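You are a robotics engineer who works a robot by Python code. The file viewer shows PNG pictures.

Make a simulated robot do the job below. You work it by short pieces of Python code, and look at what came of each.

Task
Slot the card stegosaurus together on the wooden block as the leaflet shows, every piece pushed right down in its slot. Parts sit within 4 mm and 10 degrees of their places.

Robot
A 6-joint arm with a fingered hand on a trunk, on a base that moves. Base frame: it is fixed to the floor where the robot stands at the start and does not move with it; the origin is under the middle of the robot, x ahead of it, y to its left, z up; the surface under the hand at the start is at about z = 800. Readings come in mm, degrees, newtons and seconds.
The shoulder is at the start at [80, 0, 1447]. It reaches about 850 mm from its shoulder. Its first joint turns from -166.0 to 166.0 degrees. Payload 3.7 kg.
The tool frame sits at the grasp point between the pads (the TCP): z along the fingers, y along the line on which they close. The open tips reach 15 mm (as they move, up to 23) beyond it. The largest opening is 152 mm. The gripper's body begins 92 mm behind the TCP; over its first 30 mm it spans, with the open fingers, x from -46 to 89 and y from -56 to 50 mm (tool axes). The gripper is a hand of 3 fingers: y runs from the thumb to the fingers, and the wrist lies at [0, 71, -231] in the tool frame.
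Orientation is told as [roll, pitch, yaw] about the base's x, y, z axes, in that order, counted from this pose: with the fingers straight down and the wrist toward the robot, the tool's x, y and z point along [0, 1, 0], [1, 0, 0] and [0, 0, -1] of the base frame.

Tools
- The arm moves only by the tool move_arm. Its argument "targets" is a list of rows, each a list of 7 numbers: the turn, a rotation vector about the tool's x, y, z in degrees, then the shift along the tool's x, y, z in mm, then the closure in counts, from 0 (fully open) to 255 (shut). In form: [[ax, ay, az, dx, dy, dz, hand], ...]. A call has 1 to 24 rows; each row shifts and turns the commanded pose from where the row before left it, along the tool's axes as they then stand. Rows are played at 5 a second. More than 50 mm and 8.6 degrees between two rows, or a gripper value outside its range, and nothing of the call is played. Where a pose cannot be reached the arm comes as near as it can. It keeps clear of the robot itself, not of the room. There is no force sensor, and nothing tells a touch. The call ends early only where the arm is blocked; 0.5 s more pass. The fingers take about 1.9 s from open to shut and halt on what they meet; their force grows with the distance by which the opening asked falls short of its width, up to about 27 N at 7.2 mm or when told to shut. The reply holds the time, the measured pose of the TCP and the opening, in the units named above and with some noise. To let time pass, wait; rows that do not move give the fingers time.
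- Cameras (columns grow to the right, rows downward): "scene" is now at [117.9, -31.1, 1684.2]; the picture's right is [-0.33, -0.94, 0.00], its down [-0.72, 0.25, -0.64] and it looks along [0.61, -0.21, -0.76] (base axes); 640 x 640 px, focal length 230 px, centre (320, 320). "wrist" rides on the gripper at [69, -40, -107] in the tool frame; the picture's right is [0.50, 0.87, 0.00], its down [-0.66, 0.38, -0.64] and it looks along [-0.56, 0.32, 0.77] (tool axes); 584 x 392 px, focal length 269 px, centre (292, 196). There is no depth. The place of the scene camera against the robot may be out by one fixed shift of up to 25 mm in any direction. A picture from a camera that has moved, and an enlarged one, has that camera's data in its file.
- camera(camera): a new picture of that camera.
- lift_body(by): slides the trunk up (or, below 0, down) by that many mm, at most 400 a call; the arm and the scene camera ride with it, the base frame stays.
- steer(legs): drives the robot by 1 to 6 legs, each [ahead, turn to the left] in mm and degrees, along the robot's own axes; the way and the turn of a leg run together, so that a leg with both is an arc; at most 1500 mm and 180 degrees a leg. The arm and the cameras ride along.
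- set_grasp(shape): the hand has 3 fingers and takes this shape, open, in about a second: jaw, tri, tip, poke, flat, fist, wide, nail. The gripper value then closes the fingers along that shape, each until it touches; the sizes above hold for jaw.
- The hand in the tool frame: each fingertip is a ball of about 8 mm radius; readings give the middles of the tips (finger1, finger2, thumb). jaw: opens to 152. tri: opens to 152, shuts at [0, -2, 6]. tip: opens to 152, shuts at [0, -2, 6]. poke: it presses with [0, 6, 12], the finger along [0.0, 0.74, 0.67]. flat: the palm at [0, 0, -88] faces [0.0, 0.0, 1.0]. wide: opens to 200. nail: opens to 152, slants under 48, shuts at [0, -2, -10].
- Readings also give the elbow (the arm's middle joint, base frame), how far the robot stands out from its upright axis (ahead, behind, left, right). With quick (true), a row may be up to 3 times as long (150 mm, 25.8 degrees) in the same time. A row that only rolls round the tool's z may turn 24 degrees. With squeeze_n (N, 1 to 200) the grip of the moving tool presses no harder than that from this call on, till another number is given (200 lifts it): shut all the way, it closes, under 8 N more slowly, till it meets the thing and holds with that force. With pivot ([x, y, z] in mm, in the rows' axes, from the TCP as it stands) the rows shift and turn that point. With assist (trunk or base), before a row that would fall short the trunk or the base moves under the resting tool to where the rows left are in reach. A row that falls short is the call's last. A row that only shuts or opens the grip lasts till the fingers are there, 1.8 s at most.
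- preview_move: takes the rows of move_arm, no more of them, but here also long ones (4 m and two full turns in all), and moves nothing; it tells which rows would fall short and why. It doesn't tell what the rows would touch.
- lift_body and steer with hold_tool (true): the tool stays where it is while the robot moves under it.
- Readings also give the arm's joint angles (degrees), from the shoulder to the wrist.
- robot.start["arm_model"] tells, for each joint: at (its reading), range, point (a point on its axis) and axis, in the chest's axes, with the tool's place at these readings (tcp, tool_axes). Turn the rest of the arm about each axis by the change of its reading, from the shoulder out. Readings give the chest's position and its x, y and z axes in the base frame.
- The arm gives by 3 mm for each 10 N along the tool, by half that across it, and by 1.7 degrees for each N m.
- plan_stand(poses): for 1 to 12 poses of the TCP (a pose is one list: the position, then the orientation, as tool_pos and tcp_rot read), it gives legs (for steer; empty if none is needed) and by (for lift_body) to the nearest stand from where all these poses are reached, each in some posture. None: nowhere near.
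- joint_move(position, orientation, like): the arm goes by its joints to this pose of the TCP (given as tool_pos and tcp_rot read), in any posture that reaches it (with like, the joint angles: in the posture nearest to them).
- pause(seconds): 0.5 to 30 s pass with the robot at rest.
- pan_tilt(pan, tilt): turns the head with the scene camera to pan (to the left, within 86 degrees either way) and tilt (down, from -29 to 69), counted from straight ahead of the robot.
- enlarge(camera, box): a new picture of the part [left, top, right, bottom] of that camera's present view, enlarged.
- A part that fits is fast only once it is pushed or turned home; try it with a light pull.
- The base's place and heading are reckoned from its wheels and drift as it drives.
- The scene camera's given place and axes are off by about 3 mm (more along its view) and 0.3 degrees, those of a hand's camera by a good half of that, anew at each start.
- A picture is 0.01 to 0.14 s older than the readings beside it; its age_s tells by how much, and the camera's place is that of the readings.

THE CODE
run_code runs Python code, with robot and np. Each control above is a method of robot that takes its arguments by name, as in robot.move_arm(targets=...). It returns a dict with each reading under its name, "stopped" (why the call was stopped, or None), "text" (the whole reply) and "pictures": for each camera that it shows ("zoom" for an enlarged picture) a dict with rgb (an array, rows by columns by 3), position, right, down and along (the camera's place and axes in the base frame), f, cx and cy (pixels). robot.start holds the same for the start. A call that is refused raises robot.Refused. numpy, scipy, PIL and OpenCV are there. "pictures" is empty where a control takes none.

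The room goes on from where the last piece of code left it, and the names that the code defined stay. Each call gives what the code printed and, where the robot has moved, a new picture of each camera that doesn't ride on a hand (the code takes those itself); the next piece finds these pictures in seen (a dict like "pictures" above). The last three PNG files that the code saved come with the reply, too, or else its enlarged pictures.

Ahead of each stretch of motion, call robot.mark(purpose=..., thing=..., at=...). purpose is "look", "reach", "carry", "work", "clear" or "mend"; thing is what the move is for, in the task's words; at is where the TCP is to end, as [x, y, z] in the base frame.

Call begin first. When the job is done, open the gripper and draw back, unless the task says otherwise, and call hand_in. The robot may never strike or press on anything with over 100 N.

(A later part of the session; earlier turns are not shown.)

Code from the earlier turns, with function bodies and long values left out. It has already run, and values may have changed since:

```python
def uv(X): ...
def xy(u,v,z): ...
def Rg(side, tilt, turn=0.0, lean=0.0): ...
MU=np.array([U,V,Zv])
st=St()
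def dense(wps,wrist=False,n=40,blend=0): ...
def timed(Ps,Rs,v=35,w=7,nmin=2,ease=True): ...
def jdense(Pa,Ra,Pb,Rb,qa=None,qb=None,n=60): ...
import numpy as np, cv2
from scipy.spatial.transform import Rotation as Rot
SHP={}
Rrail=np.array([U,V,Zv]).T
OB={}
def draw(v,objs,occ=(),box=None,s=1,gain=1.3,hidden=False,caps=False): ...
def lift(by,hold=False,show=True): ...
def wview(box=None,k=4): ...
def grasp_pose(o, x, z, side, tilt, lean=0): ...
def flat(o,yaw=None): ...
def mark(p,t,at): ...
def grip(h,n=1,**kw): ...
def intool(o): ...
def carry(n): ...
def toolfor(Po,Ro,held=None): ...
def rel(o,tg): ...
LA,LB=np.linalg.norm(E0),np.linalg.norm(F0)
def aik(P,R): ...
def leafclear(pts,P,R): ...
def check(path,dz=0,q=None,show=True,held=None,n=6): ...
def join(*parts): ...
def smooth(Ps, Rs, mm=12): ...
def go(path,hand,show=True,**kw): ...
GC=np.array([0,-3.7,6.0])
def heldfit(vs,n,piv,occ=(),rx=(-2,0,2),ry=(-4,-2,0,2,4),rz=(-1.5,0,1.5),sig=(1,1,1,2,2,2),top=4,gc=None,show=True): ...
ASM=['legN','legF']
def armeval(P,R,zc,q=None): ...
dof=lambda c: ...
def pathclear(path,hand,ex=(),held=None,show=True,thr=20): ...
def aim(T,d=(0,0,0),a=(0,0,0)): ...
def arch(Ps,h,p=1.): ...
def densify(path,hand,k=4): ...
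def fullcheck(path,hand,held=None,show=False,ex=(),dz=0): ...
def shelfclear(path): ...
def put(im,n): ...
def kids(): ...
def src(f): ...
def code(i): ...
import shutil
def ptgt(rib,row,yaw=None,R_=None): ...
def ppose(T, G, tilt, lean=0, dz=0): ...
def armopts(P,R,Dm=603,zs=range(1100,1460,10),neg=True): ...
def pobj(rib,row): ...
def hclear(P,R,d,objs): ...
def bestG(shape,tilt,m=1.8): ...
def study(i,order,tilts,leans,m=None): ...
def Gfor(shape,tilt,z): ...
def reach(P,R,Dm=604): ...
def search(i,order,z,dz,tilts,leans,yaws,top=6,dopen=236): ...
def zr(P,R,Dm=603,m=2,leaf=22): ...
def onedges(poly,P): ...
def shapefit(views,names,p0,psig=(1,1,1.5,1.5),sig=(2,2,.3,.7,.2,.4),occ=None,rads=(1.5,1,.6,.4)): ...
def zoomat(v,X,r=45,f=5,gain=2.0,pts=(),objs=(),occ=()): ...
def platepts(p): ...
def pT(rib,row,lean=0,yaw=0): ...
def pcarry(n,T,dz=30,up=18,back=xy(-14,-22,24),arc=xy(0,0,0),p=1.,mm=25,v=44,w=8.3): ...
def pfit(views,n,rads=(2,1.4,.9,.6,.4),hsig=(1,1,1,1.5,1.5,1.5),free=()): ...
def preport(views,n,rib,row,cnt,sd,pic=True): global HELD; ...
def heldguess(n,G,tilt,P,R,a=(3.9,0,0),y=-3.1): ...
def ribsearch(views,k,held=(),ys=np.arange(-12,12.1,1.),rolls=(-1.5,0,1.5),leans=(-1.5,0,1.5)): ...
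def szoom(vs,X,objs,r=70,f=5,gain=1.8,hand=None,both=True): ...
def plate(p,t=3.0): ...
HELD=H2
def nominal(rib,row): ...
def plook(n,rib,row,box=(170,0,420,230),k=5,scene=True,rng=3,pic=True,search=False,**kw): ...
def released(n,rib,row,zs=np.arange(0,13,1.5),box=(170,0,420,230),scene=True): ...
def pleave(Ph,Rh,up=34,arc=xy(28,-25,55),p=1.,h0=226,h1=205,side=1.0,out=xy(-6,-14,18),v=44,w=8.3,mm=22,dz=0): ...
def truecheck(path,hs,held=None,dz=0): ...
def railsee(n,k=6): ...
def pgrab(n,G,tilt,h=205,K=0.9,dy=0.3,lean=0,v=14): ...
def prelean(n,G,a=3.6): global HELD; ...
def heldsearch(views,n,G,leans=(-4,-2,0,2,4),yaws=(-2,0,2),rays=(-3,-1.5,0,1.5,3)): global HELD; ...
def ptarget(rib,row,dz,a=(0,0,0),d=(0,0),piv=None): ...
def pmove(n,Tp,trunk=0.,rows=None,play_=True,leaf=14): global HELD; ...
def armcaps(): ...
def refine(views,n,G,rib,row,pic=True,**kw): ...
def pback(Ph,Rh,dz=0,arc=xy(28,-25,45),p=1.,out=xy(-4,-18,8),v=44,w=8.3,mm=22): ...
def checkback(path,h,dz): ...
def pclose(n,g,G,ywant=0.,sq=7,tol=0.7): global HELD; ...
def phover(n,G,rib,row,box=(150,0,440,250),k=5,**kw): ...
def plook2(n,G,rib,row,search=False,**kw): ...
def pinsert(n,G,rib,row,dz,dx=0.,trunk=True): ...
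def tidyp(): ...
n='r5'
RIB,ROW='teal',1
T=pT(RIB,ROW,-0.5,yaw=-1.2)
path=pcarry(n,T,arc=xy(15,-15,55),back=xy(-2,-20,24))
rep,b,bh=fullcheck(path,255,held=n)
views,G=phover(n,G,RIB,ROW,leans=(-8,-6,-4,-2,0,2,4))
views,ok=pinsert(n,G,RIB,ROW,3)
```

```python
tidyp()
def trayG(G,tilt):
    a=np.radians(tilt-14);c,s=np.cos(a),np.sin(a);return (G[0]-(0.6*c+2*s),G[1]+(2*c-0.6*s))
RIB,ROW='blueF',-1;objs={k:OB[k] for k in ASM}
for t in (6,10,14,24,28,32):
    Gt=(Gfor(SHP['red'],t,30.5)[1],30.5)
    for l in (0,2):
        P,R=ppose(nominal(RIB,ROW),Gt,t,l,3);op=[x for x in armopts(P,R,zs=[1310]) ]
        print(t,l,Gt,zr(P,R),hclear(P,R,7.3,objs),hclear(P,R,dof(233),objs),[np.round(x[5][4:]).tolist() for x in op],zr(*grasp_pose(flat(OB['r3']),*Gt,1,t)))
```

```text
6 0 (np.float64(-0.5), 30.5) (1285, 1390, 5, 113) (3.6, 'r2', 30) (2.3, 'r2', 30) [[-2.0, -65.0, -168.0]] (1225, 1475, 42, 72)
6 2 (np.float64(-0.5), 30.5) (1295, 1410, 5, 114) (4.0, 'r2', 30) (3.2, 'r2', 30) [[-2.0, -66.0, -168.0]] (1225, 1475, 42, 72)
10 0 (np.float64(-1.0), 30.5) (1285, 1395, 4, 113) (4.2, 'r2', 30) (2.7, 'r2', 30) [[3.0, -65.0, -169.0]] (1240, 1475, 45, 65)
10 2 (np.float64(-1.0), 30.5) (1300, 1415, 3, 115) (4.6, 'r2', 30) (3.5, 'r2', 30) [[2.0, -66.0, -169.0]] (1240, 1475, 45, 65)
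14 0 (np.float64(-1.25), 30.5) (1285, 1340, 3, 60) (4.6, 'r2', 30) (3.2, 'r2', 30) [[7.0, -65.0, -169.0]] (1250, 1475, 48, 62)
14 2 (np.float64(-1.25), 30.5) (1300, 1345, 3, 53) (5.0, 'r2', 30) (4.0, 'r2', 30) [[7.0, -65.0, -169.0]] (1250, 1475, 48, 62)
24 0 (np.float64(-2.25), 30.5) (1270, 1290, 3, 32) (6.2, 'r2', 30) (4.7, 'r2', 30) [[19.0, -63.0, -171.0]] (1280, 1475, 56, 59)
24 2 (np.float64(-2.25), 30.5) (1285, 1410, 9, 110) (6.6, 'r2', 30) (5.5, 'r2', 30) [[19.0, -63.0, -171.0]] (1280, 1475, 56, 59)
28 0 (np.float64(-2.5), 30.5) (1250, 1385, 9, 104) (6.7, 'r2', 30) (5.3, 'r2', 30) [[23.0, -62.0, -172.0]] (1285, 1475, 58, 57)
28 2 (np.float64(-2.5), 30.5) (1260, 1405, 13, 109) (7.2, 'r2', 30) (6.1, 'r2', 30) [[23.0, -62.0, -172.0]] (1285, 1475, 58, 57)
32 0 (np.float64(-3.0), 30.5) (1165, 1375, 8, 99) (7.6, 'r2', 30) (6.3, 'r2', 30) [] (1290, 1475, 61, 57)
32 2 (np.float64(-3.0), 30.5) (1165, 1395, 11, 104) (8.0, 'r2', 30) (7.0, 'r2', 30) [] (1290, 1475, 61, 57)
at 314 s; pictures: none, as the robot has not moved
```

```python
def sols(P,R,zc):
    C=st.chest.copy();C[2]=zc;qs,pts,D=aik(st.CA.T@(P-C),st.CA.T@R)
    if not qs: return 'D%.0f'%D
    pu=(C+pts@st.CA.T)@MU.T;return 'D%.0f leaf %.0f '%(D,leafclear(pu,MU@P,MU@R))+' '.join(str(np.round(q[4:]).astype(int).tolist()) for q in qs)
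for rib,row,gz,dz,lean,zc in (('blueF',-1,30,3,1,1300),('blueF',1,30,3,2,1250),('purF',-1,22,6,1,1280),('purF',1,22,7,3,1230),('purN',-1,22,7,1,1300)):
    print(rib,row,'lean',lean,'trunk',zc)
    for t in (0,8,16,24,30,36,42): print('   ',t,sols(*ppose(nominal(rib,row),(-2,gz),t,lean,dz),zc))
for k,gz in (('r6',31),('o2',23),('o3',23),('o4',23),('o1',23)):
    print(k,[(t,zr(*grasp_pose(flat(OB[k]),-3,gz,1,t))) for t in (0,4,8,12,16,20,24,28,32,36,40) if zr(*grasp_pose(flat(OB[k]),-3,gz,1,t))][:4])
```

```text
blueF -1 lean 1 trunk 1300
    0 D582 leaf 36 [-8, -67, -168] [172, 67, 12]
    8 D576 leaf 29 [0, -67, -168] [-180, 67, 12]
    16 D574 leaf 28 [9, -67, -169] [-171, 67, 11]
    24 D574 leaf 34 [18, -65, -170] [-162, 65, 10]
    30 D576 leaf 41 [25, -63, -172] [-155, 63, 8]
    36 D580 leaf 49 [33, -61, -174] [-147, 61, 6]
    42 D585 leaf 58 [40, -59, -176] [-140, 59, 4]
blueF 1 lean 2 trunk 1250
    0 D603 leaf 51 [-9, -60, -167] [171, 60, 13]
    8 D597 leaf 34 [1, -62, -169] [-179, 62, 11]
    16 D594 leaf 29 [10, -62, -170] [-170, 62, 10]
    24 D594 leaf 33 [19, -61, -172] [-161, 61, 8]
    30 D595 leaf 40 [26, -60, -174] [-154, 60, 6]
    36 D598 leaf 49 [34, -58, -176] [-146, 58, 4]
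    42 D602 leaf 60 [42, -55, 180] [-138, 55, 0]
purF -1 lean 1 trunk 1280
    0 D576 leaf 13 [-6, -69, -171] [174, 69, 9]
    8 D572 leaf 14 [3, -69, -171] [-177, 69, 9]
    16 D571 leaf 23 [11, -68, -172] [-169, 68, 8]
    24 D573 leaf 36 [20, -67, -173] [-160, 67, 7]
    30 D576 leaf 47 [27, -65, -174] [-153, 65, 6]
    36 D581 leaf 58 [35, -63, -176] [-145, 63, 4]
    42 D587 leaf 69 [42, -61, -179] [-138, 61, 1]
purF 1 lean 3 trunk 1230
    0 D593 leaf 10 [-6, -65, -171] [174, 65, 9]
    8 D589 leaf 9 [3, -66, -172] [-177, 66, 8]
    16 D588 leaf 18 [12, -65, -173] [-168, 65, 7]
    24 D589 leaf 31 [21, -64, -174] [-159, 64, 6]
    30 D592 leaf 43 [28, -62, -176] [-152, 62, 4]
    36 D596 leaf 54 [36, -60, -178] [-144, 60, 2]
    42 D601 leaf 66 [44, -58, 177] [-136, 58, -3]
purN -1 lean 1 trunk 1300
    0 D609
    8 D599 leaf 59 [-6, -57, -158] [174, 56, 22]
    16 D592 leaf 40 [3, -57, -161] [-177, 57, 19]
    24 D588 leaf 26 [12, -57, -163] [-168, 57, 17]
    30 D587 leaf 18 [20, -55, -164] [-160, 55, 16]
    36 D587 leaf 14 [27, -53, -167] [-153, 53, 13]
    42 D590 leaf 14 [35, -51, -170] [-144, 51, 10]
r6 [(24, (1000, 1165, 33, 44)), (28, (1055, 1220, 39, 51)), (32, (1100, 1255, 43, 52)), (36, (1135, 1280, 46, 52))]
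o2 [(4, (1000, 1205, 26, 50)), (8, (1055, 1260, 31, 53)), (12, (1100, 1300, 35, 57)), (16, (1135, 1330, 39, 58))]
o3 [(12, (1000, 1145, 27, 43)), (16, (1025, 1220, 33, 51)), (20, (1085, 1265, 37, 53)), (24, (1125, 1295, 41, 54))]
o4 [(36, (1025, 1130, 36, 41)), (40, (1080, 1180, 43, 45))]
o1 [(0, (1285, 1475, 34, 58)), (4, (1290, 1475, 36, 61)), (8, (1295, 1475, 39, 66)), (12, (1300, 1475, 42, 71))]
at 314 s; pictures: none, as the robot has not moved
```

```python
n='r3';o=OB[n];TILT=10;RIB,ROW='blueF',-1;Gt=(-1.,31.);G=trayG(Gt,TILT);print(G)
Pg,Rg_=grasp_pose(flat(o),*G,1,TILT);Ph=Pg+xy(0,2,34);DZ=38
path=pback(Ph,Rg_,DZ,arc=xy(15,-15,35));rep,b=checkback(path,205,DZ);print(np.round(rep[:,5]))
assert rep[:,5].min()>28 and rep[:,4].max()==0 and all(c[0]>8 for c in b.values())
mark('clear','red plate',st.Pc+[0,0,DZ]);lift(DZ,show=False)
mark('reach','red plate',Pg)
r=go(path,205)
g=railsee(n)
g=pgrab(n,G,TILT,dy=0)
```

```text
(np.float64(-1.4590254826676439), np.float64(33.03698198476612))
  rows 15 maxD 590.8 viol 0.0 leaf 49 wall 70 elbowz 951 jump 6
  hand {'r3': (18.6, 59, 60)} | piece 
  rise [(0.8, 'r5'), (0.8, 'r5'), (1.3, 'r5'), (4.0, 'r5'), (8.3, 'r5'), (13.3, 'r5'), (18.7, 'r5')]
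[75. 67. 61. 56. 53. 51. 50. 49. 49. 50. 52. 54. 56. 57. 55.]
t 318.9 P [ 803.56 -104.77  884.94] P-cmd [ 4.87 -0.47 -2.2 ] rot-cmd [0.56 0.53 0.22] w 30.3 tips [[19.7, 10.4, 5.9], [-19.7, 11.6, 5.9], [-0.4, -23.1, 5.7]] q [4.5, 27.9, 0.0, 86.7, -39.5, -99.5, -102.3] chest [ 241.32  -14.24 1320.4 ]
r3 [ 801.21 -107.93  813.49] rot [ 0.    0.06 -0.3 ] sd [0.4  0.19 0.64 0.11 0.17 0.21] [(0, 146, 159)]
grip point [ 3.29 -0.46 65.5 ] P-cmd [ 4.87 -0.47 -2.2 ]
  rows 3 maxD 495.1 viol 0.0 leaf 54 wall 264 elbowz 943 jump 2
  hand {'r3': (9.4, 1, 60)} | piece 
r3 [ 801.63 -108.59  812.91] rot [-0.18  0.09 -0.24] sd [0.37 0.16 0.47 0.1  0.17 0.19] [(0, 143, 146)]
grip point [-1.94 -0.31 33.89] P-cmd [ 4.37 -1.34 -1.67]
at 320 s; pictures: scene, w.png
```

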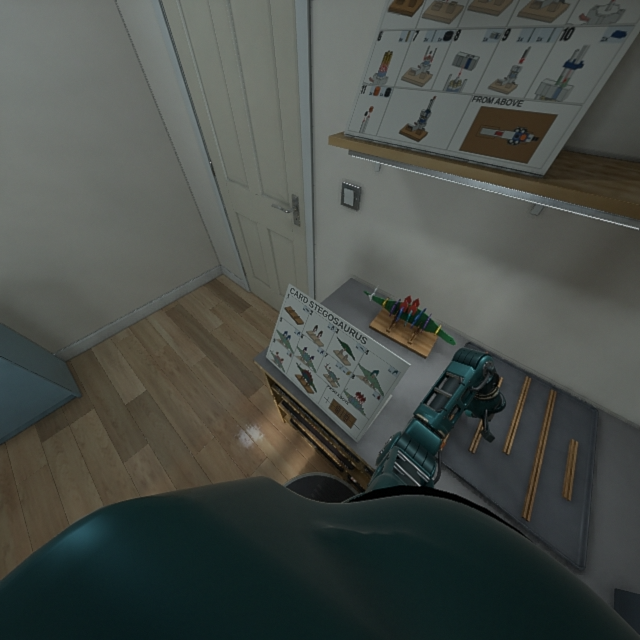

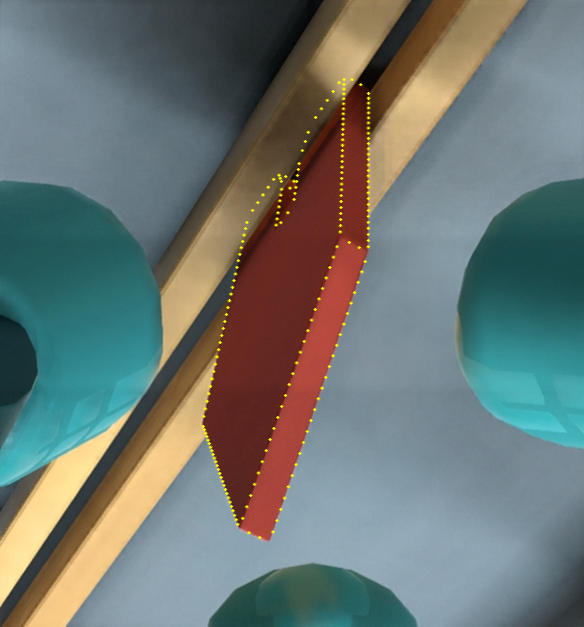

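```python
G=pclose(n,g,G,ywant=-0.2);print(G)
prelean(n,G,1.0)
T=aim(ptgt(RIB,ROW,None),(-1.5,0,0),(0,0,-1.5))
path=pcarry(n,T,arc=xy(22,-22,50),back=xy(-8,-18,22));rep,b,bh=fullcheck(path,255,held=n);print(np.round(rep[:,5]),np.round(rep[-1]))
```

```text
t 321.7 P [ 798.45 -105.29  853.04] P-cmd [ 4.11 -1.49 -1.38] rot-cmd [0.4  0.39 0.43] w 2.7 tips [[7.1, 3.3, 5.6], [-7.4, 4.3, 5.8], [-0.1, -11.1, 6.2]] q [4.5, 25.6, 0.0, 83.6, -39.0, -95.3, -99.0] chest [ 241.01  -14.21 1320.4 ]
scores [4.47, 4.42, 4.4] grip in tool [-0.72 -3.08  5.65] turned [-0.74  0.12  0.27]
grip point [-2.58 -0.61 33.41] [-0.92  0.2   0.03]
(np.float64(-1.124637454801082), np.float64(31.757166348042105))
  rows 15 maxD 581.2 viol 0.0 leaf 51 wall 81 elbowz 945 jump 7
  hand {'r2': (19.2, 59, 30)} | piece {'r2': (4.2, 59), 'blueF': (7.1, 59), 'body': (12.6, 59), 'teal': (16.3, 59)}
[54. 55. 56. 56. 56. 56. 56. 56. 55. 54. 53. 52. 51. 53. 56.] [ 954.  135. 1006.  581.    0.   56.   91. 1101.   -9.   61.   47.    2.  -68. -167.]
at 322 s; pictures: scene, w.png
```

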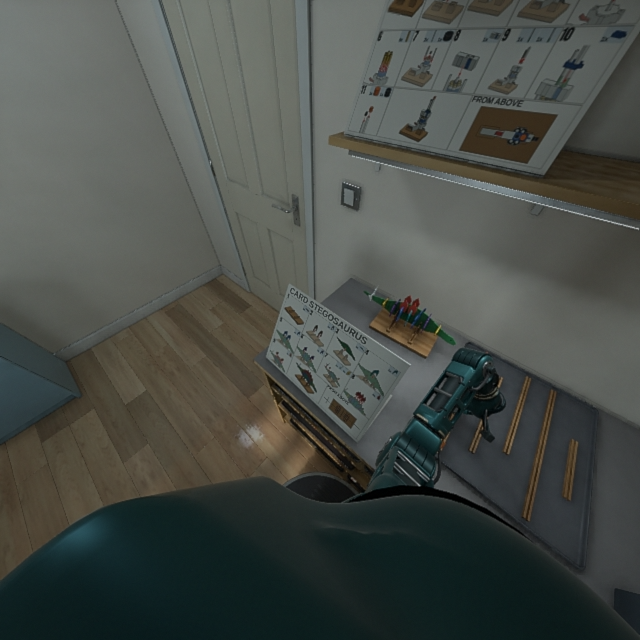

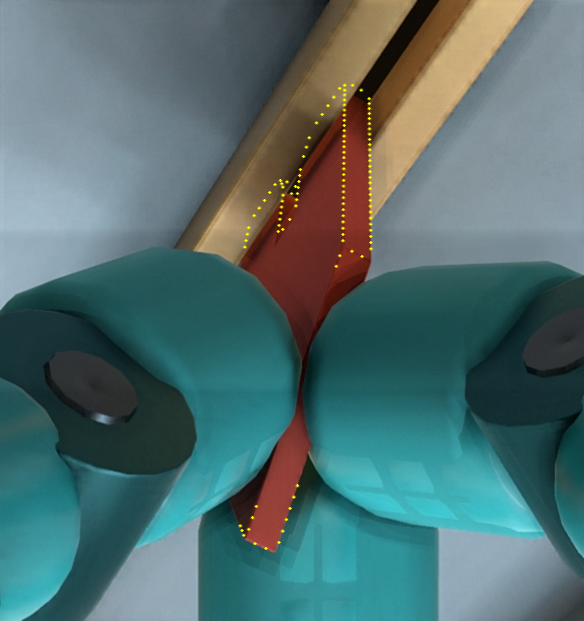

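```python
T=aim(ptgt(RIB,ROW,None),(-4,0,0),(0,0,-1.5))
path=pcarry(n,T,dz=31,arc=xy(22,-22,50),back=xy(-8,-18,22));rep,b,bh=fullcheck(path,255,held=n);assert rep[:,4].max()==0
mark('carry','red plate',toolfor(*T)[0]+[0,0,3])
r=go(path,255)
views,G=phover(n,G,RIB,ROW,leans=(-8,-6,-4,-2,0,2,4))
```

```text
rows 15 maxD 580.7 viol 0.0 leaf 52 wall 80 elbowz 945 jump 7
  hand {} | piece {'r2': (6.6, 59), 'blueF': (8.1, 59), 'body': (12.8, 59), 'teal': (19.0, 59)}
t 325.4 P [ 954.76  130.48 1005.21] P-cmd [ 0.41 -1.96 -1.71] rot-cmd [0.48 0.48 0.05] w 3.1 tips [[7.1, 3.3, 5.6], [-7.4, 4.3, 5.8], [-0.1, -11.1, 6.2]] q [-8.6, 60.9, 0.0, 46.9, 3.0, -67.5, -168.0] chest [ 241.01  -14.21 1320.4 ]
scene shift at objects [-1.21  3.6   0.67]
held scores [11.8, 11.8, 11.8, 11.8, 11.7, 11.7] grip [-1.18  0.08 31.63] turned [ 0.76 -1.35 -0.61]
fit (2594, 2726) view [-0.3   1.04 -0.76] [-0.02 -0.1   0.06] P-cmd [ 0.17 -1.   -2.58] body [ 0.16 -0.02  0.29] [-0.05 -0.09 -0.58]
  ribs {'purN': (np.float64(0.1), [0.2, 0.2, -2.3]), 'blueN': (np.float64(-0.0), [0.1, 0.4, -0.2]), 'teal': (np.float64(0.1), [0.2, -0.0, 3.6]), 'blueF': (np.float64(0.2), [0.2, 0.0, -7.1]), 'purF': (np.float64(-0.1), [0.1, 0.0, 3.5])}
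  REL [-3.86  0.22 28.28] [ 1.5  -1.85 -1.68] sd [0.12 0.25 0.19 0.15 0.24 0.25] grip [-1.28  0.05 31.75]
  to nominal [-2.08  0.   28.44] [ 1.51 -2.03 -1.68]
at 325 s; pictures: scene, w.png
```

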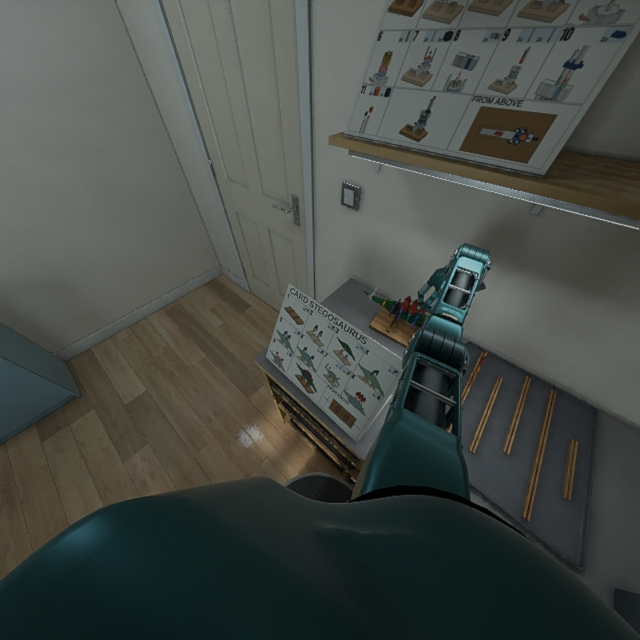

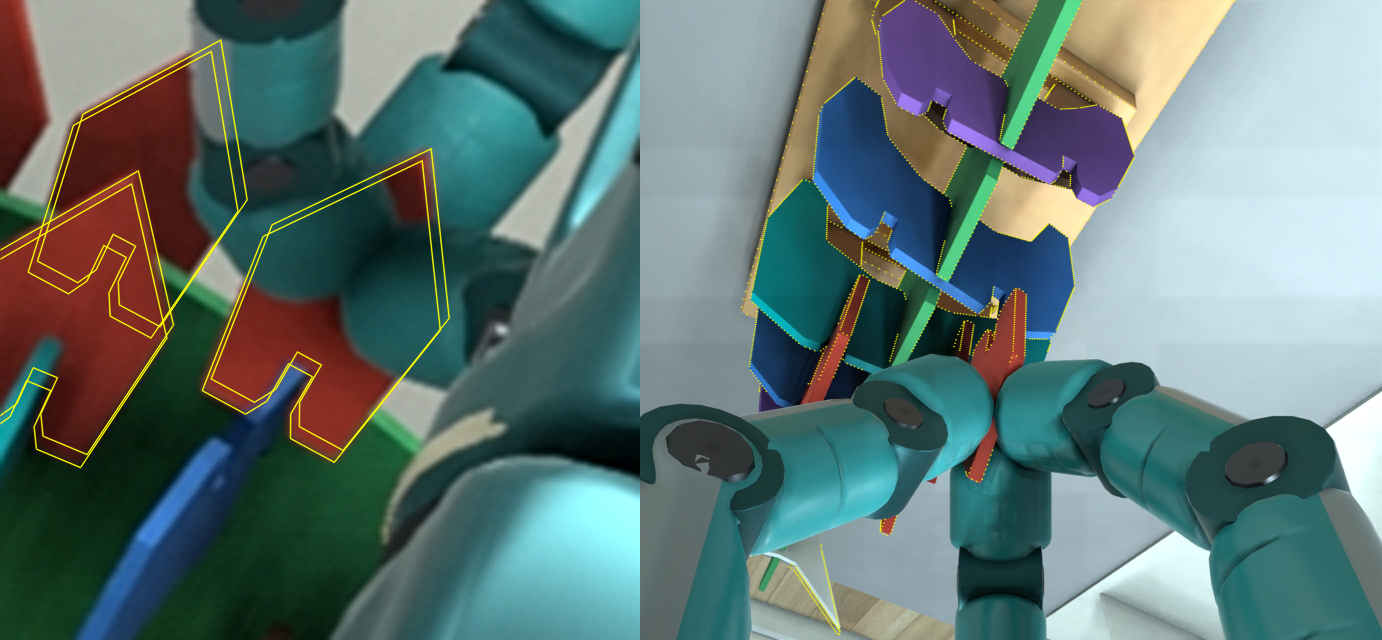

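```python
pmove(n,ptarget(RIB,ROW,15.,(0.5,-0.8,-1.5),d=(-0.8,0)))
views=plook2(n,G,RIB,ROW)
```

```text
rows 4 maxD 579.9 viol 0.0 leaf 49 wall 93 elbowz 1092 jump 1
  shift [ -0.57   3.8  -13.26] turn 1.5 end: D 582 margin 4.4 leaf 50 hand (9.2, 'r2', 30)
t 326.7 P [956.12 133.86 992.81] P-cmd [ 2.34 -2.38 -0.85] rot-cmd [0.29 0.45 0.41] w 2.7 tips [[7.1, 3.3, 5.6], [-7.4, 4.3, 5.8], [-0.1, -11.1, 6.2]] q [-9.4, 59.5, 0.0, 47.3, 1.8, -65.7, -168.2] chest [ 241.14  -13.87 1320.4 ]
scene shift at objects [-1.69  3.6   1.02]
fit (2446, 2551) view [-2.45  0.78  0.24] [ 0.16 -0.17 -0.17] P-cmd [ 0.42 -1.21 -0.49] body [-0.05 -0.09  0.37] [-0.21  0.02 -0.71]
  ribs {'purN': (np.float64(0.1), [0.3, 0.3, -2.2]), 'blueN': (np.float64(-0.0), [0.3, 0.5, -0.2]), 'teal': (np.float64(0.2), [0.3, -0.1, 3.7]), 'blueF': (np.float64(0.3), [0.4, 0.1, -7.2]), 'purF': (np.float64(-0.1), [0.3, 0.0, 3.4])}
  REL [-0.73 -0.37 16.72] [ 0.48 -0.6  -1.07] sd [0.11 0.23 0.18 0.14 0.21 0.25] grip [-1.49 -0.04 31.93]
  to nominal [ 1.03 -0.63 16.99] [ 0.52 -0.98 -1.07]
at 327 s; pictures: scene, w.png
```

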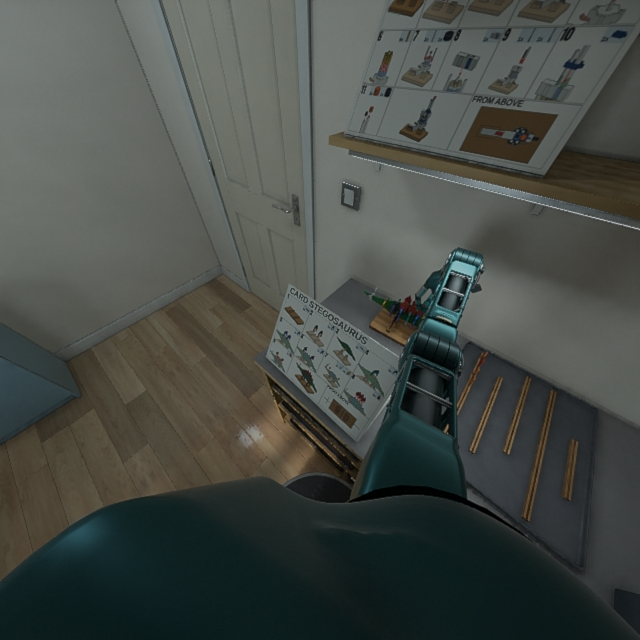

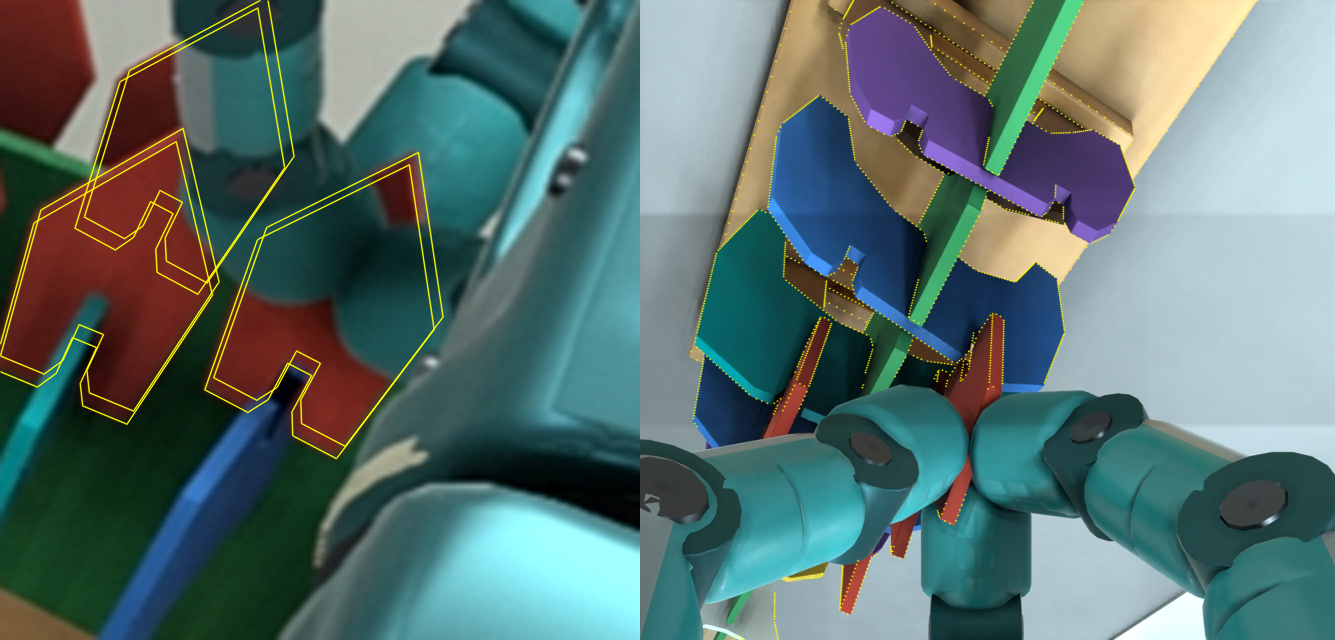

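```python
Tn=nominal(RIB,ROW);d,a=rel(o,Tn);mark('work','red plate',st.P-[0,0,13.5])
wp=[Tn[1]@[0,0.35,-3],Tn[1]@[0,0.4,-7.5],Tn[1]@[-0.6,0.45,-10.5],Tn[1]@[-1.3,0.5,-13.7]]
path=[(st.Pc+w,st.Rc) for w in wp];check(path,show=False);print(hclear(st.P+wp[-1],st.R,7.3,{k:OB[k] for k in ASM}))
r=go(path,255);carry(n)
views=plook2(n,G,RIB,ROW,search=True)
```

```text
rows 4 maxD 581.6 viol 0.0 leaf 46 wall 93 elbowz 1087 jump 1
(5.9, 'r2', 30)
t 328.0 P [955.68 131.68 978.41] P-cmd [ 2.3  -3.25 -1.55] rot-cmd [0.2  0.63 0.32] w 3.2 tips [[7.1, 3.3, 5.6], [-7.4, 4.3, 5.8], [-0.1, -11.1, 6.2]] q [-9.2, 58.7, 0.0, 45.8, 1.9, -63.5, -168.4] chest [ 241.21  -14.17 1320.4 ]
scene shift at objects [-1.49  3.45  0.87]
fit (2437, 2539) view [-3.04  1.81  0.51] [ 0.12 -0.46 -0.11] P-cmd [ 0.17 -1.16 -1.19] body [-0.07 -0.01  0.49] [-0.31  0.15 -0.73]
  ribs {'purN': (np.float64(0.1), [0.3, 0.2, -2.2]), 'blueN': (np.float64(-0.0), [0.3, 0.5, -0.2]), 'teal': (np.float64(0.2), [0.4, -0.0, 3.8]), 'blueF': (np.float64(0.2), [0.3, 0.0, -1.7]), 'purF': (np.float64(-0.1), [0.3, 0.0, 3.5])}
  REL [-0.4   0.21  2.18] [ 0.69 -0.83 -1.  ] sd [0.11 0.21 0.2  0.18 0.26 0.31] grip [-1.51 -0.1  32.  ]
  to nominal [-0.28  0.04  2.36] [ 0.72 -1.17 -1.  ]
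at 328 s; pictures: scene, w.png
```

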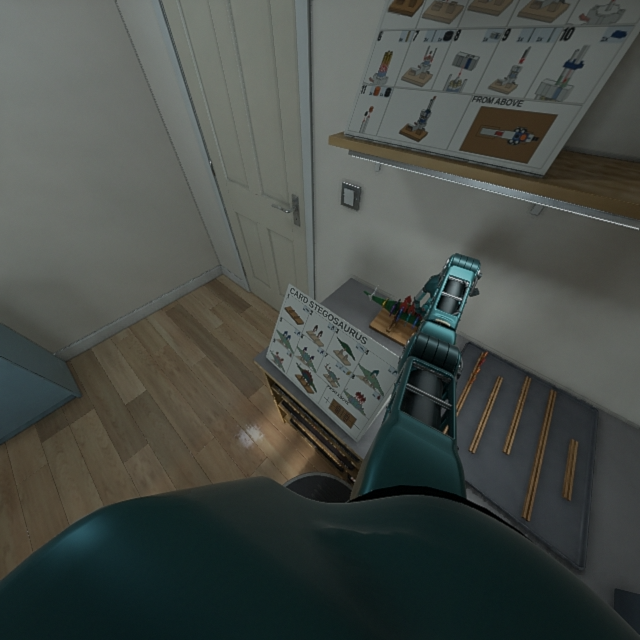

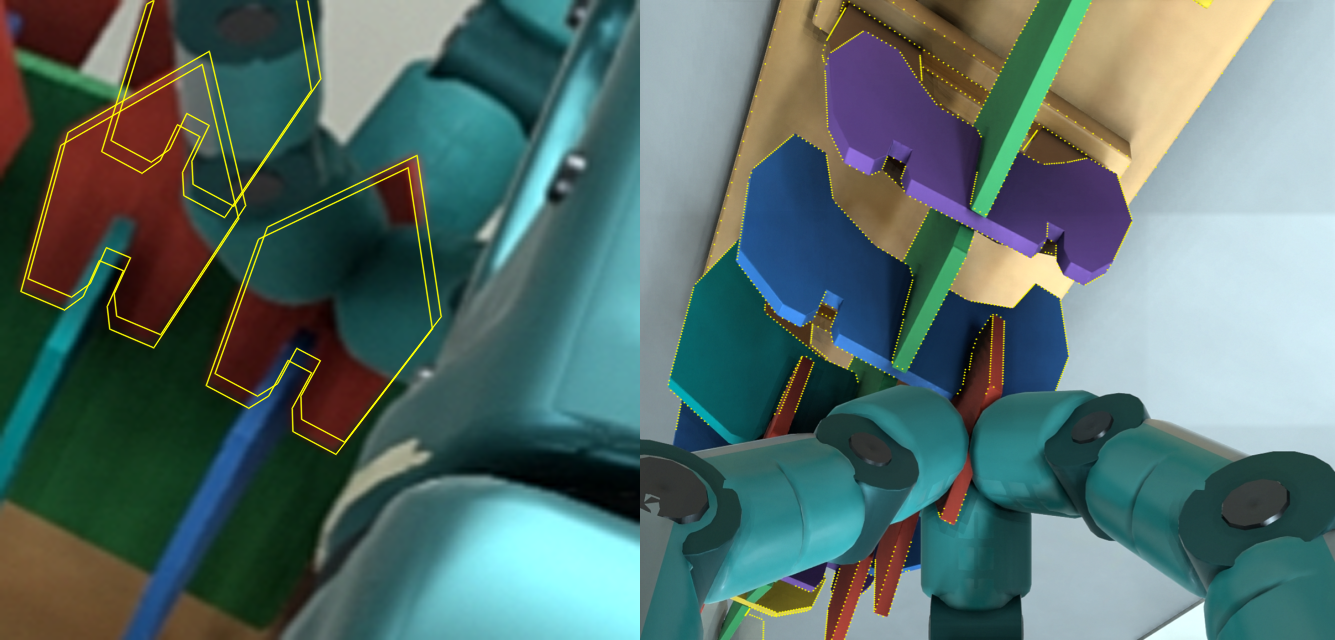

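```python
mark('clear','red plate',st.Pc+[0,0,45]);r=grip(232);views=released(n,RIB,ROW)
tidyp()
def sol(P,R,zc):
    C=st.chest.copy();C[2]=zc;qs,pts,D=aik(st.CA.T@(P-C),st.CA.T@R)
    if not qs: return (D,0,0,0)
    q=min(qs,key=lambda q:q[5]);pu=(C+pts@st.CA.T)@MU.T;j7=q[6] if q[6]<0 else q[6]-360
    return (round(D,1),round(leafclear(pu,MU@P,MU@R)),round(j7,1),round(q[3]))
print('Dmax',LA+LB)
objs={k:OB[k] for k in ASM}
for t in (22,24,26,28):
    Gt=(Gfor(SHP['red'],t,31)[1],31);print(t,Gt,'pick',[(zc,sol(*grasp_pose(flat(OB['r6']),*Gt,1,t),zc)[0]) for zc in (1100,1140,1180,1220)])
    for l in (1,3):
        P,R=ppose(aim(nominal('blueF',1),a=(0,0,-3)),Gt,t,l,3);print('     lean',l,[(zc,sol(P,R,zc)) for zc in (1220,1250,1280)],hclear(P,R,7.3,objs),hclear(P,R,dof(233),objs))
```

```text
t 329.2 P [955.77 131.86 978.67] P-cmd [ 2.39 -3.06 -1.29] rot-cmd [0.18 0.6  0.33] w 13.0 tips [[12.0, 7.1, 6.3], [-12.3, 6.7, 5.9], [-0.5, -16.3, 6.8]] q [-9.3, 58.7, 0.0, 45.8, 1.9, -63.5, -168.4] chest [ 241.09  -14.09 1320.4 ]
scene shift at objects [-1.53  3.42  1.02]
fit (2390, 2512) view [-2.93  1.76  0.58] [ 0.13 -0.43 -0.09] P-cmd [ 0.3  -1.01 -0.84] body [-0.01  0.    0.53] [-0.34  0.16 -0.67]
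  ribs {'purN': (np.float64(0.1), [0.3, 0.2, -2.1]), 'blueN': (np.float64(0.0), [0.3, 0.4, -0.2]), 'teal': (np.float64(0.1), [0.3, -0.0, 3.9]), 'blueF': (np.float64(0.2), [0.4, -0.2, -1.8]), 'purF': (np.float64(-0.1), [0.3, 0.0, 3.4])}
scores [9.5, 9.5, 9.5, 9.5] r3 REL [-0.01  0.01 -0.11] [-0.03  0.21 -2.47] to nominal [ 0.09 -0.25  0.04] [-0.27 -0.17 -2.47]
Dmax 607.1341033522929
22 (np.float64(-2.0), 31) pick [(1100, np.float64(605.1)), (1140, np.float64(608.7831468049535)), (1180, np.float64(615.0266943451159)), (1220, np.float64(623.7778047609738))]
     lean 1 [(1220, (np.float64(590.7), 16, np.float64(-166.1), 40)), (1250, (np.float64(593.0), 30, np.float64(-167.2), 38)), (1280, (np.float64(596.8), 50, np.float64(-168.6), 35))] (6.4, 'body', 0) (5.0, 'r5', 30)
     lean 3 [(1220, (np.float64(582.3), 8, np.float64(-165.8), 47)), (1250, (np.float64(584.8), 20, np.float64(-166.8), 45)), (1280, (np.float64(588.8), 36, np.float64(-168.1), 42))] (5.9, 'body', 0) (4.6, 'body', 0)
24 (np.float64(-2.25), 31) pick [(1100, np.float64(597.5)), (1140, np.float64(601.4)), (1180, np.float64(607.943461717387)), (1220, np.float64(617.0042038699985))]
     lean 1 [(1220, (np.float64(590.1), 18, np.float64(-166.3), 41)), (1250, (np.float64(592.6), 31, np.float64(-167.5), 39)), (1280, (np.float64(596.6), 50, np.float64(-169.2), 35))] (6.3, 'body', 0) (4.7, 'body', 0)
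     lean 3 [(1220, (np.float64(581.9), 11, np.float64(-166.0), 47)), (1250, (np.float64(584.5), 22, np.float64(-167.1), 45)), (1280, (np.float64(588.7), 38, np.float64(-168.6), 42))] (5.6, 'body', 0) (4.2, 'body', 0)
26 (np.float64(-2.5), 31) pick [(1100, np.float64(590.0)), (1140, np.float64(594.2)), (1180, np.float64(601.1)), (1220, np.float64(610.456331975633))]
     lean 1 [(1220, (np.float64(589.7), 20, np.float64(-166.5), 41)), (1250, (np.float64(592.4), 33, np.float64(-167.9), 39)), (1280, (np.float64(596.5), 51, np.float64(-169.8), 35))] (6.0, 'body', 0) (4.3, 'body', 0)
     lean 3 [(1220, (np.float64(581.6), 14, np.float64(-166.1), 47)), (1250, (np.float64(584.4), 24, np.float64(-167.5), 45)), (1280, (np.float64(588.7), 39, np.float64(-169.2), 42))] (5.5, 'body', 0) (3.7, 'body', 0)
28 (np.float64(-2.5), 31) pick [(1100, np.float64(583.0)), (1140, np.float64(587.5)), (1180, np.float64(594.7)), (1220, np.float64(604.4))]
     lean 1 [(1220, (np.float64(589.5), 22, np.float64(-166.7), 41)), (1250, (np.float64(592.3), 34, np.float64(-168.3), 39)), (1280, (np.float64(596.6), 52, np.float64(-170.5), 35))] (5.8, 'body', 0) (3.7, 'body', 0)
     lean 3 [(1220, (np.float64(581.4), 18, np.float64(-166.3), 47)), (1250, (np.float64(584.5), 27, np.float64(-167.9), 45)), (1280, (np.float64(589.0), 41, np.float64(-169.9), 42))] (5.2, 'body', 0) (3.2, 'body', 0)
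at 329 s; pictures: scene, w.png, s.png
```

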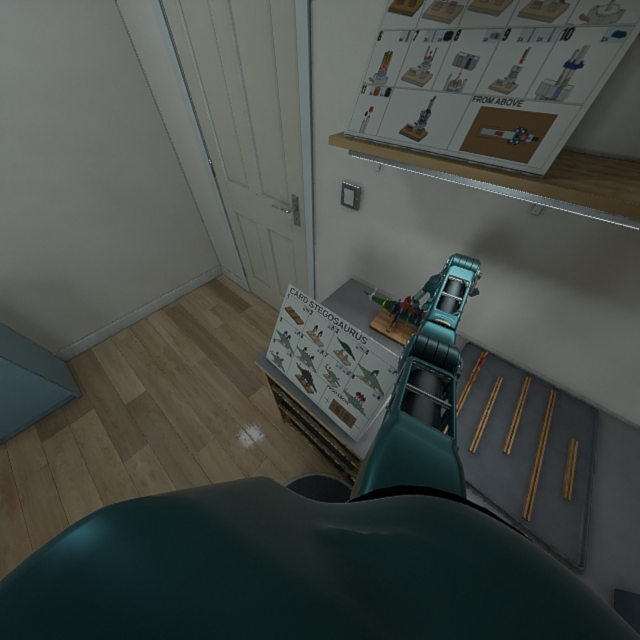

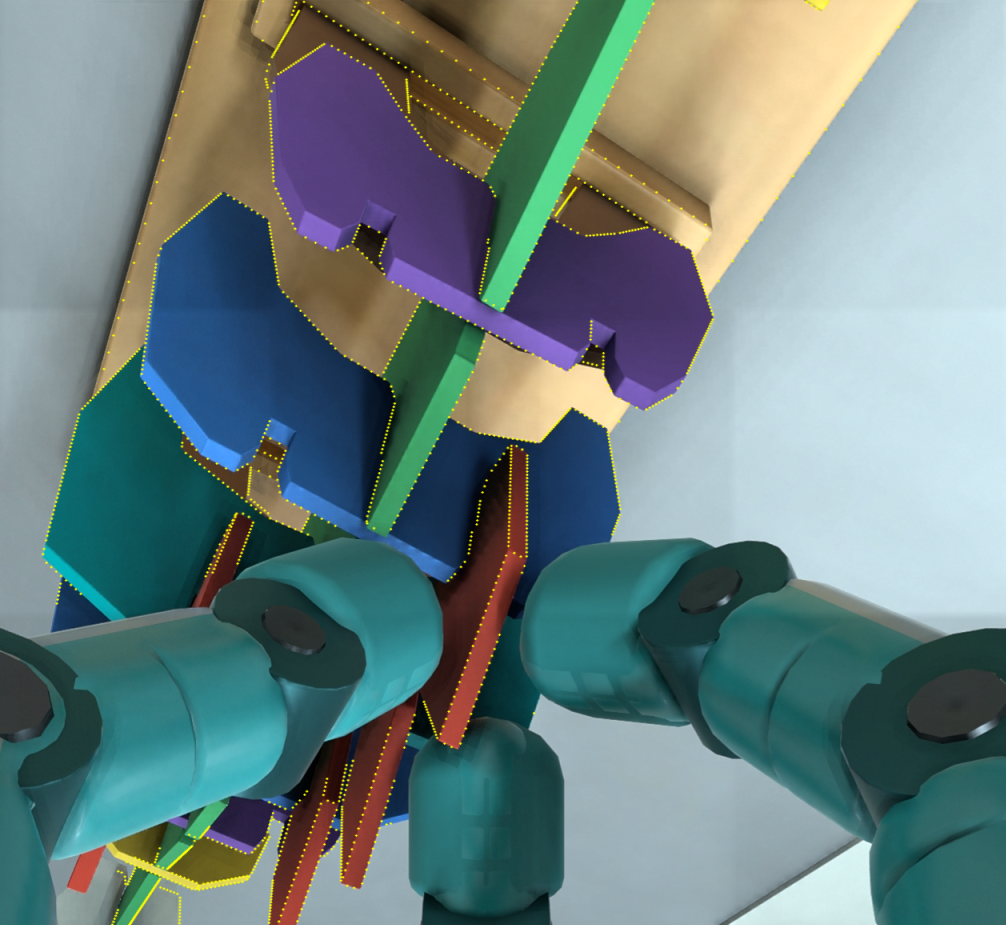

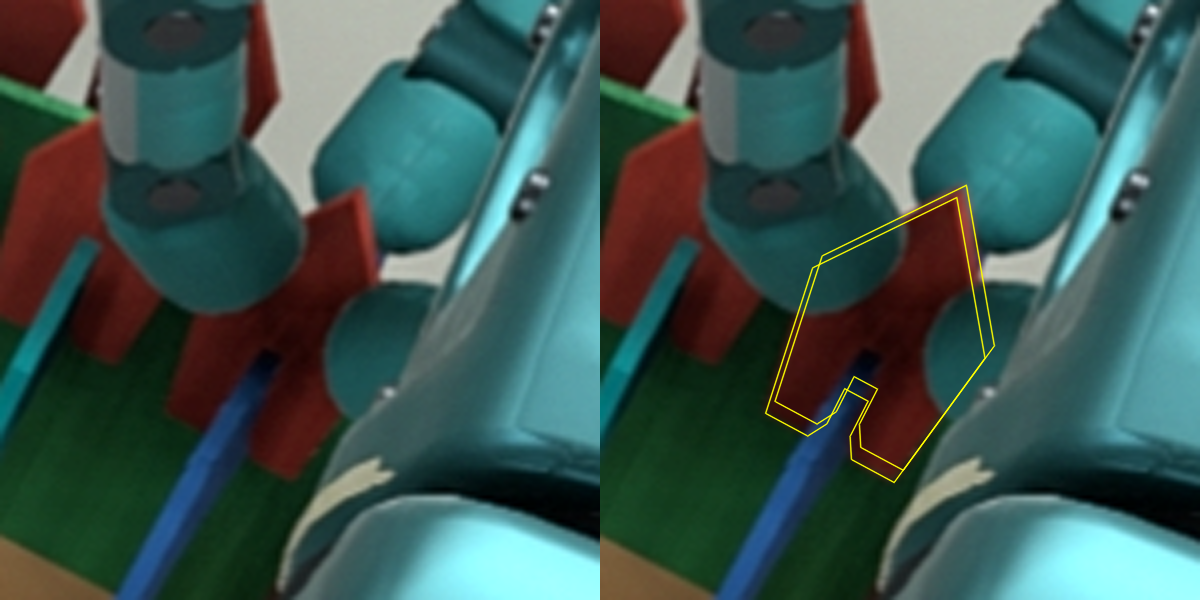

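```python
n='r6';o=OB[n];o.P=xy(1016,-109.5,813.8);TILT=28;RIB,ROW='blueF',1;Gt=(-2.5,31.);G=trayG(Gt,TILT);print(G)
Pg,Rg_=grasp_pose(flat(o),*G,1,TILT);Ph=Pg+xy(-4,2,34);DZ=st.chest[2]-1192
path,hs=pleave(Ph+[0,0,DZ],Rg_,arc=xy(-10,-10,5),out=xy(-4,-16,10));rep,b,bh=truecheck(path,hs);print(np.round(rep[:,5]),hs,[uv(p[0]).round().tolist() for p in path],shelfclear(path))
print(sol(Ph,Rg_,1192),sol(Pg,Rg_,1192),armeval(Pg,Rg_,1192)[:4])
```

```text
(np.float64(-3.566021226964933), np.float64(32.79543831519219))
  rows 15 maxD 585.8 viol 0.0 leaf 48 wall 70 elbowz 1087 jump 8
  hand {'r3': (3.4, 1, 60), 'r2': (4.0, 0, 30), 'body': (12.3, 0, 60), 'blueF': (14.8, 0, 60), 'teal': (18.6, 0, 30), 'r5': (19.5, 0, 60)} | piece 
[48. 49. 49. 50. 52. 55. 58. 62. 66. 71. 75. 81. 86. 89. 87.] [226, 226, 205, 205, 205, 205, 205, 205, 205, 205, 205, 205, 205, 205, 205] [[953.0, 135.0, 994.0], [950.0, 123.0, 1020.0], [948.0, 100.0, 1023.0], [948.0, 83.0, 1023.0], [950.0, 66.0, 1023.0], [954.0, 49.0, 1023.0], [958.0, 31.0, 1023.0], [964.0, 13.0, 1024.0], [971.0, -5.0, 1025.0], [978.0, -24.0, 1026.0], [986.0, -44.0, 1027.0], [993.0, -65.0, 1030.0], [1001.0, -87.0, 1033.0], [1005.0, -103.0, 1028.0], [1006.0, -104.0, 1014.0]] 53.75318414461111
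(np.float64(585.8), 46, np.float64(-83.1), 44) (np.float64(596.7), 48, np.float64(-77.6), 35) (np.float64(596.7084743509722), np.float64(32.957782137479526), np.float64(47.54869208394415), np.float64(975.701282169676))
at 329 s; pictures: none, as the robot has not moved
```

```python
mark('reach','red plate',Pg)
r=go(path,hs,show=False);lift(-DZ)
g=railsee(n)
g=pgrab(n,G,TILT,dy=0)
```

```text
t 335.1 P [1007.91 -107.14  883.86] P-cmd [ 2.29 -3.34 -2.03] rot-cmd [0.39 0.23 0.3 ] w 29.4 tips [[20.6, 11.1, 5.8], [-19.6, 10.9, 5.6], [0.1, -22.6, 5.9]] q [3.8, 61.7, 0.0, 41.4, -39.5, -77.0, -82.7] chest [ 241.82  -13.22 1194.8 ]
r6 [1014.97 -108.56  813.22] rot [ 0.04  0.04 -0.2 ] sd [0.64 0.21 0.58 0.1  0.19 0.19] [(0, 135, 140)]
grip point [-4.28 -2.2  65.31] P-cmd [ 2.29 -3.34 -2.03]
  rows 3 maxD 593.2 viol 0.0 leaf 45 wall 69 elbowz 969 jump 2
  hand {'r6': (7.2, 2, 0), 'o3': (9.5, 2, 3)} | piece 
r6 [1015.05 -107.81  813.91] rot [-0.09  0.05 -0.08] sd [0.65 0.22 0.41 0.1  0.19 0.19] [(0, 133, 141)]
grip point [-4.61 -2.05 31.64] P-cmd [ 1.12 -4.3  -2.25]
at 336 s; pictures: scene, w.png
```

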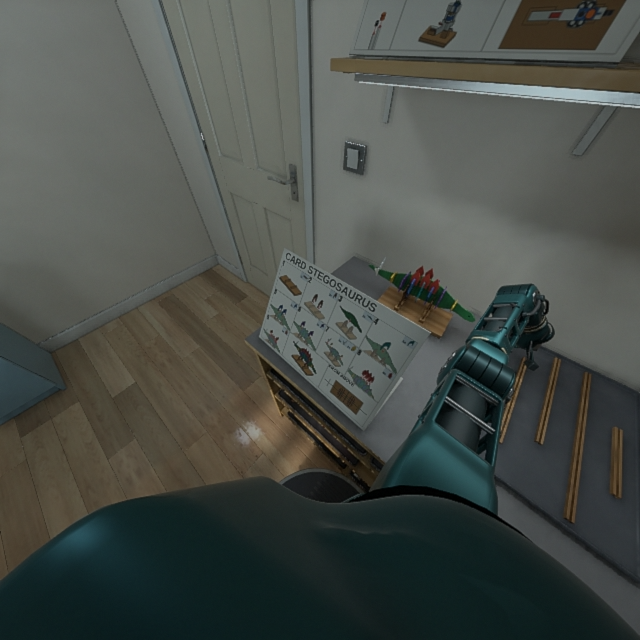

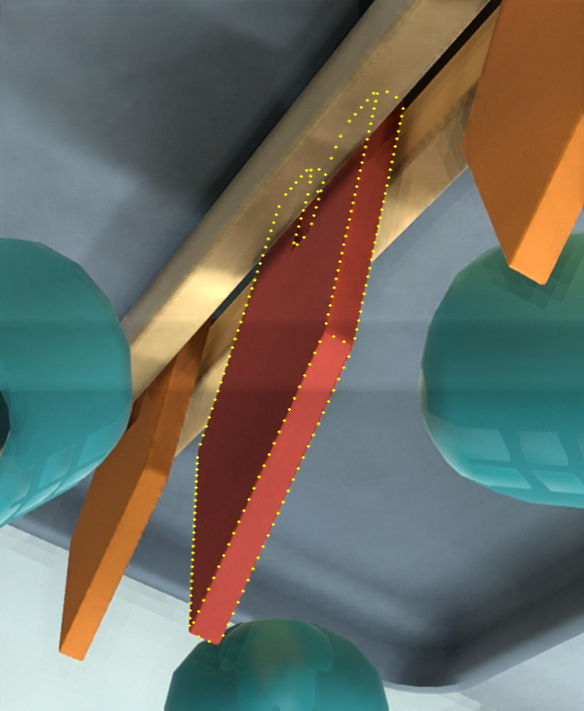

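```python
G=pclose(n,g,G,ywant=-0.2);print(G)
def pcarry2(n,T,DZ,dz=30,back=xy(-2,-20,22),arc=xy(0,0,0),p=1.,mm=25,v=44,w=8.3):
    Pt,Rt=toolfor(*T);Ph=Pt+[0,0,dz];Pj,Rj=jdense(st.Pc+[0,0,DZ],st.Rc,Ph+back,Rt)
    return timed(*smooth(*join((arch(Pj,arc,p),Rj),dense([(Ph+back,Rt),(Ph,Rt)])),mm=mm),v=v,w=w)
def checkcarry(path,n,DZ):
    rep,_=check(path,show=False,dz=DZ,held=(HELD[0],HELD[1],OB[n].shape));s=st.Pc.copy();st.Pc=st.Pc+[0,0,DZ]
    try: p,hh=densify(path,255);b,bh=pathclear(p,hh,held=n)
    finally: st.Pc=s
    print(np.round(rep[:,5]),np.round(rep[-1]),'shelf',shelfclear(path));return rep,b,bh
prelean(n,G,0.8);DZ=80
T=aim(ptgt(RIB,ROW),(-2,0,0),(-1,0,-3))
path=pcarry2(n,T,DZ,arc=xy(-15,0,35));rep,b,bh=checkcarry(path,n,DZ);print([uv(p[0]).round().tolist() for p in path])
```

```text
trim [1.05 1.85 1.16]
t 338.2 P [1010.94 -103.42  852.06] P-cmd [ 3.37 -3.42 -2.24] rot-cmd [0.29 0.3  0.2 ] w 5.9 tips [[8.1, 5.0, 5.5], [-8.3, 5.2, 5.1], [0.7, -10.5, 6.0]] q [3.5, 61.7, 0.0, 34.3, -40.9, -71.9, -77.7] chest [ 242.04  -13.28 1194.8 ]
scores [4.69, 4.68, 4.61] grip in tool [ 0.12 -1.97  6.06] turned [-3.69 -0.    0.11]
grip point [-3.49 -1.74 32.78] [-3.78  0.05  0.03]
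(np.float64(-1.584764919252076), np.float64(31.69107009218858))
  rows 14 maxD 603.0 viol 0.0 leaf 54 wall 61 elbowz 1050 jump 9
  hand {'r3': (19.8, 55, 0)} | piece {'blueF': (6.7, 55), 'r5': (9.5, 55), 'body': (14.3, 55)}
[58. 57. 56. 55. 54. 55. 56. 58. 61. 64. 69. 76. 79. 79.] [ 986.  131. 1006.  603.    0.   79.   61. 1119.   -2.   72.   27.   22.  -58. -170.] shelf 70.9254841536133
[[1006.0, -92.0, 937.0], [1003.0, -77.0, 944.0], [998.0, -55.0, 954.0], [993.0, -33.0, 965.0], [988.0, -13.0, 976.0], [983.0, 6.0, 987.0], [979.0, 25.0, 996.0], [977.0, 42.0, 1004.0], [976.0, 58.0, 1011.0], [976.0, 74.0, 1016.0], [978.0, 88.0, 1021.0], [981.0, 103.0, 1025.0], [985.0, 122.0, 1016.0], [986.0, 131.0, 1006.0]]
at 338 s; pictures: scene, w.png
```

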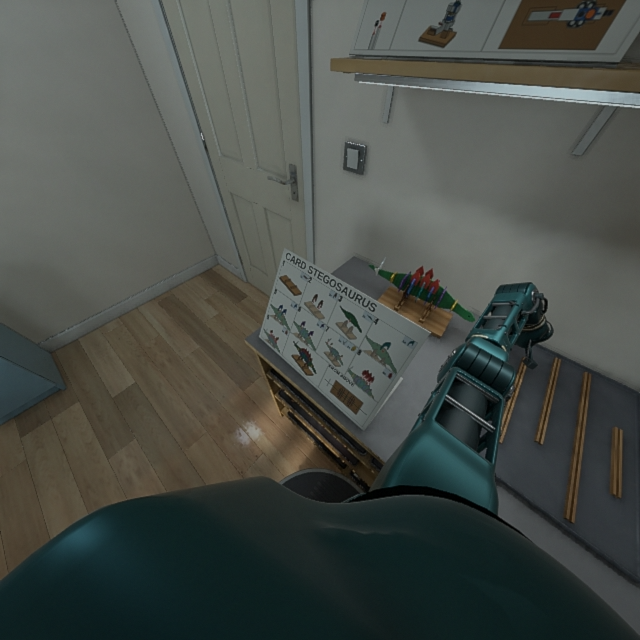

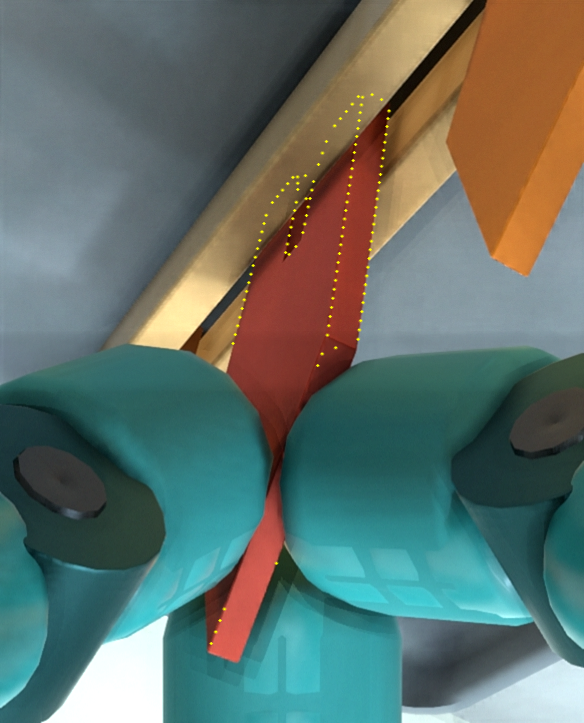

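```python
def hang(n,G,tilt,leans=(-6,-4,-2,0,2,4)):
    global HELD
    o=OB[n];v=wview([235,75,345,215],6);st.P,st.R=v['TP'].copy(),v['TR'].copy();heldguess(n,G,tilt,st.P,st.R,(0,0,0),-3.4)
    heldfit([v],n,G,occ=[],rx=leans,ry=(-2,0,2),rz=(-2,0,2),sig=(.5,.8,.5,2,1.5,2),top=4,gc=(0,-3.4,6),show=False);HELD=intool(o)
    print('grip',o.R.T@(st.P+st.R@GC-o.P),'turned',np.degrees(Rot.from_matrix((st.R@Rg(1,tilt).T@Rrail).T@o.R).as_rotvec()),st.r['fingertips']);put(draw(v,[o],[],gain=1.6),'w.png')
mark('carry','red plate',toolfor(*T)[0]+[0,0,3])
lift(76);hang(n,G,TILT)
```

```text
t 339.6 P [1010.77 -104.49  928.19] P-cmd [ 3.2  -4.49 -2.1 ] rot-cmd [0.3  0.44 0.32] w 4.8 tips [[7.8, 3.8, 5.0], [-8.3, 5.2, 5.1], [0.7, -10.5, 6.0]] q [3.5, 62.0, 0.0, 33.8, -40.9, -71.9, -77.8] chest [ 243.28  -13.32 1269.6 ]
grip [-1.27 -0.75 32.03] turned [ 0.08 -2.    4.09] [[7.8, 3.8, 5.0], [-8.3, 5.2, 5.1], [0.7, -10.5, 6.0]]
at 340 s; pictures: scene, w.png
```

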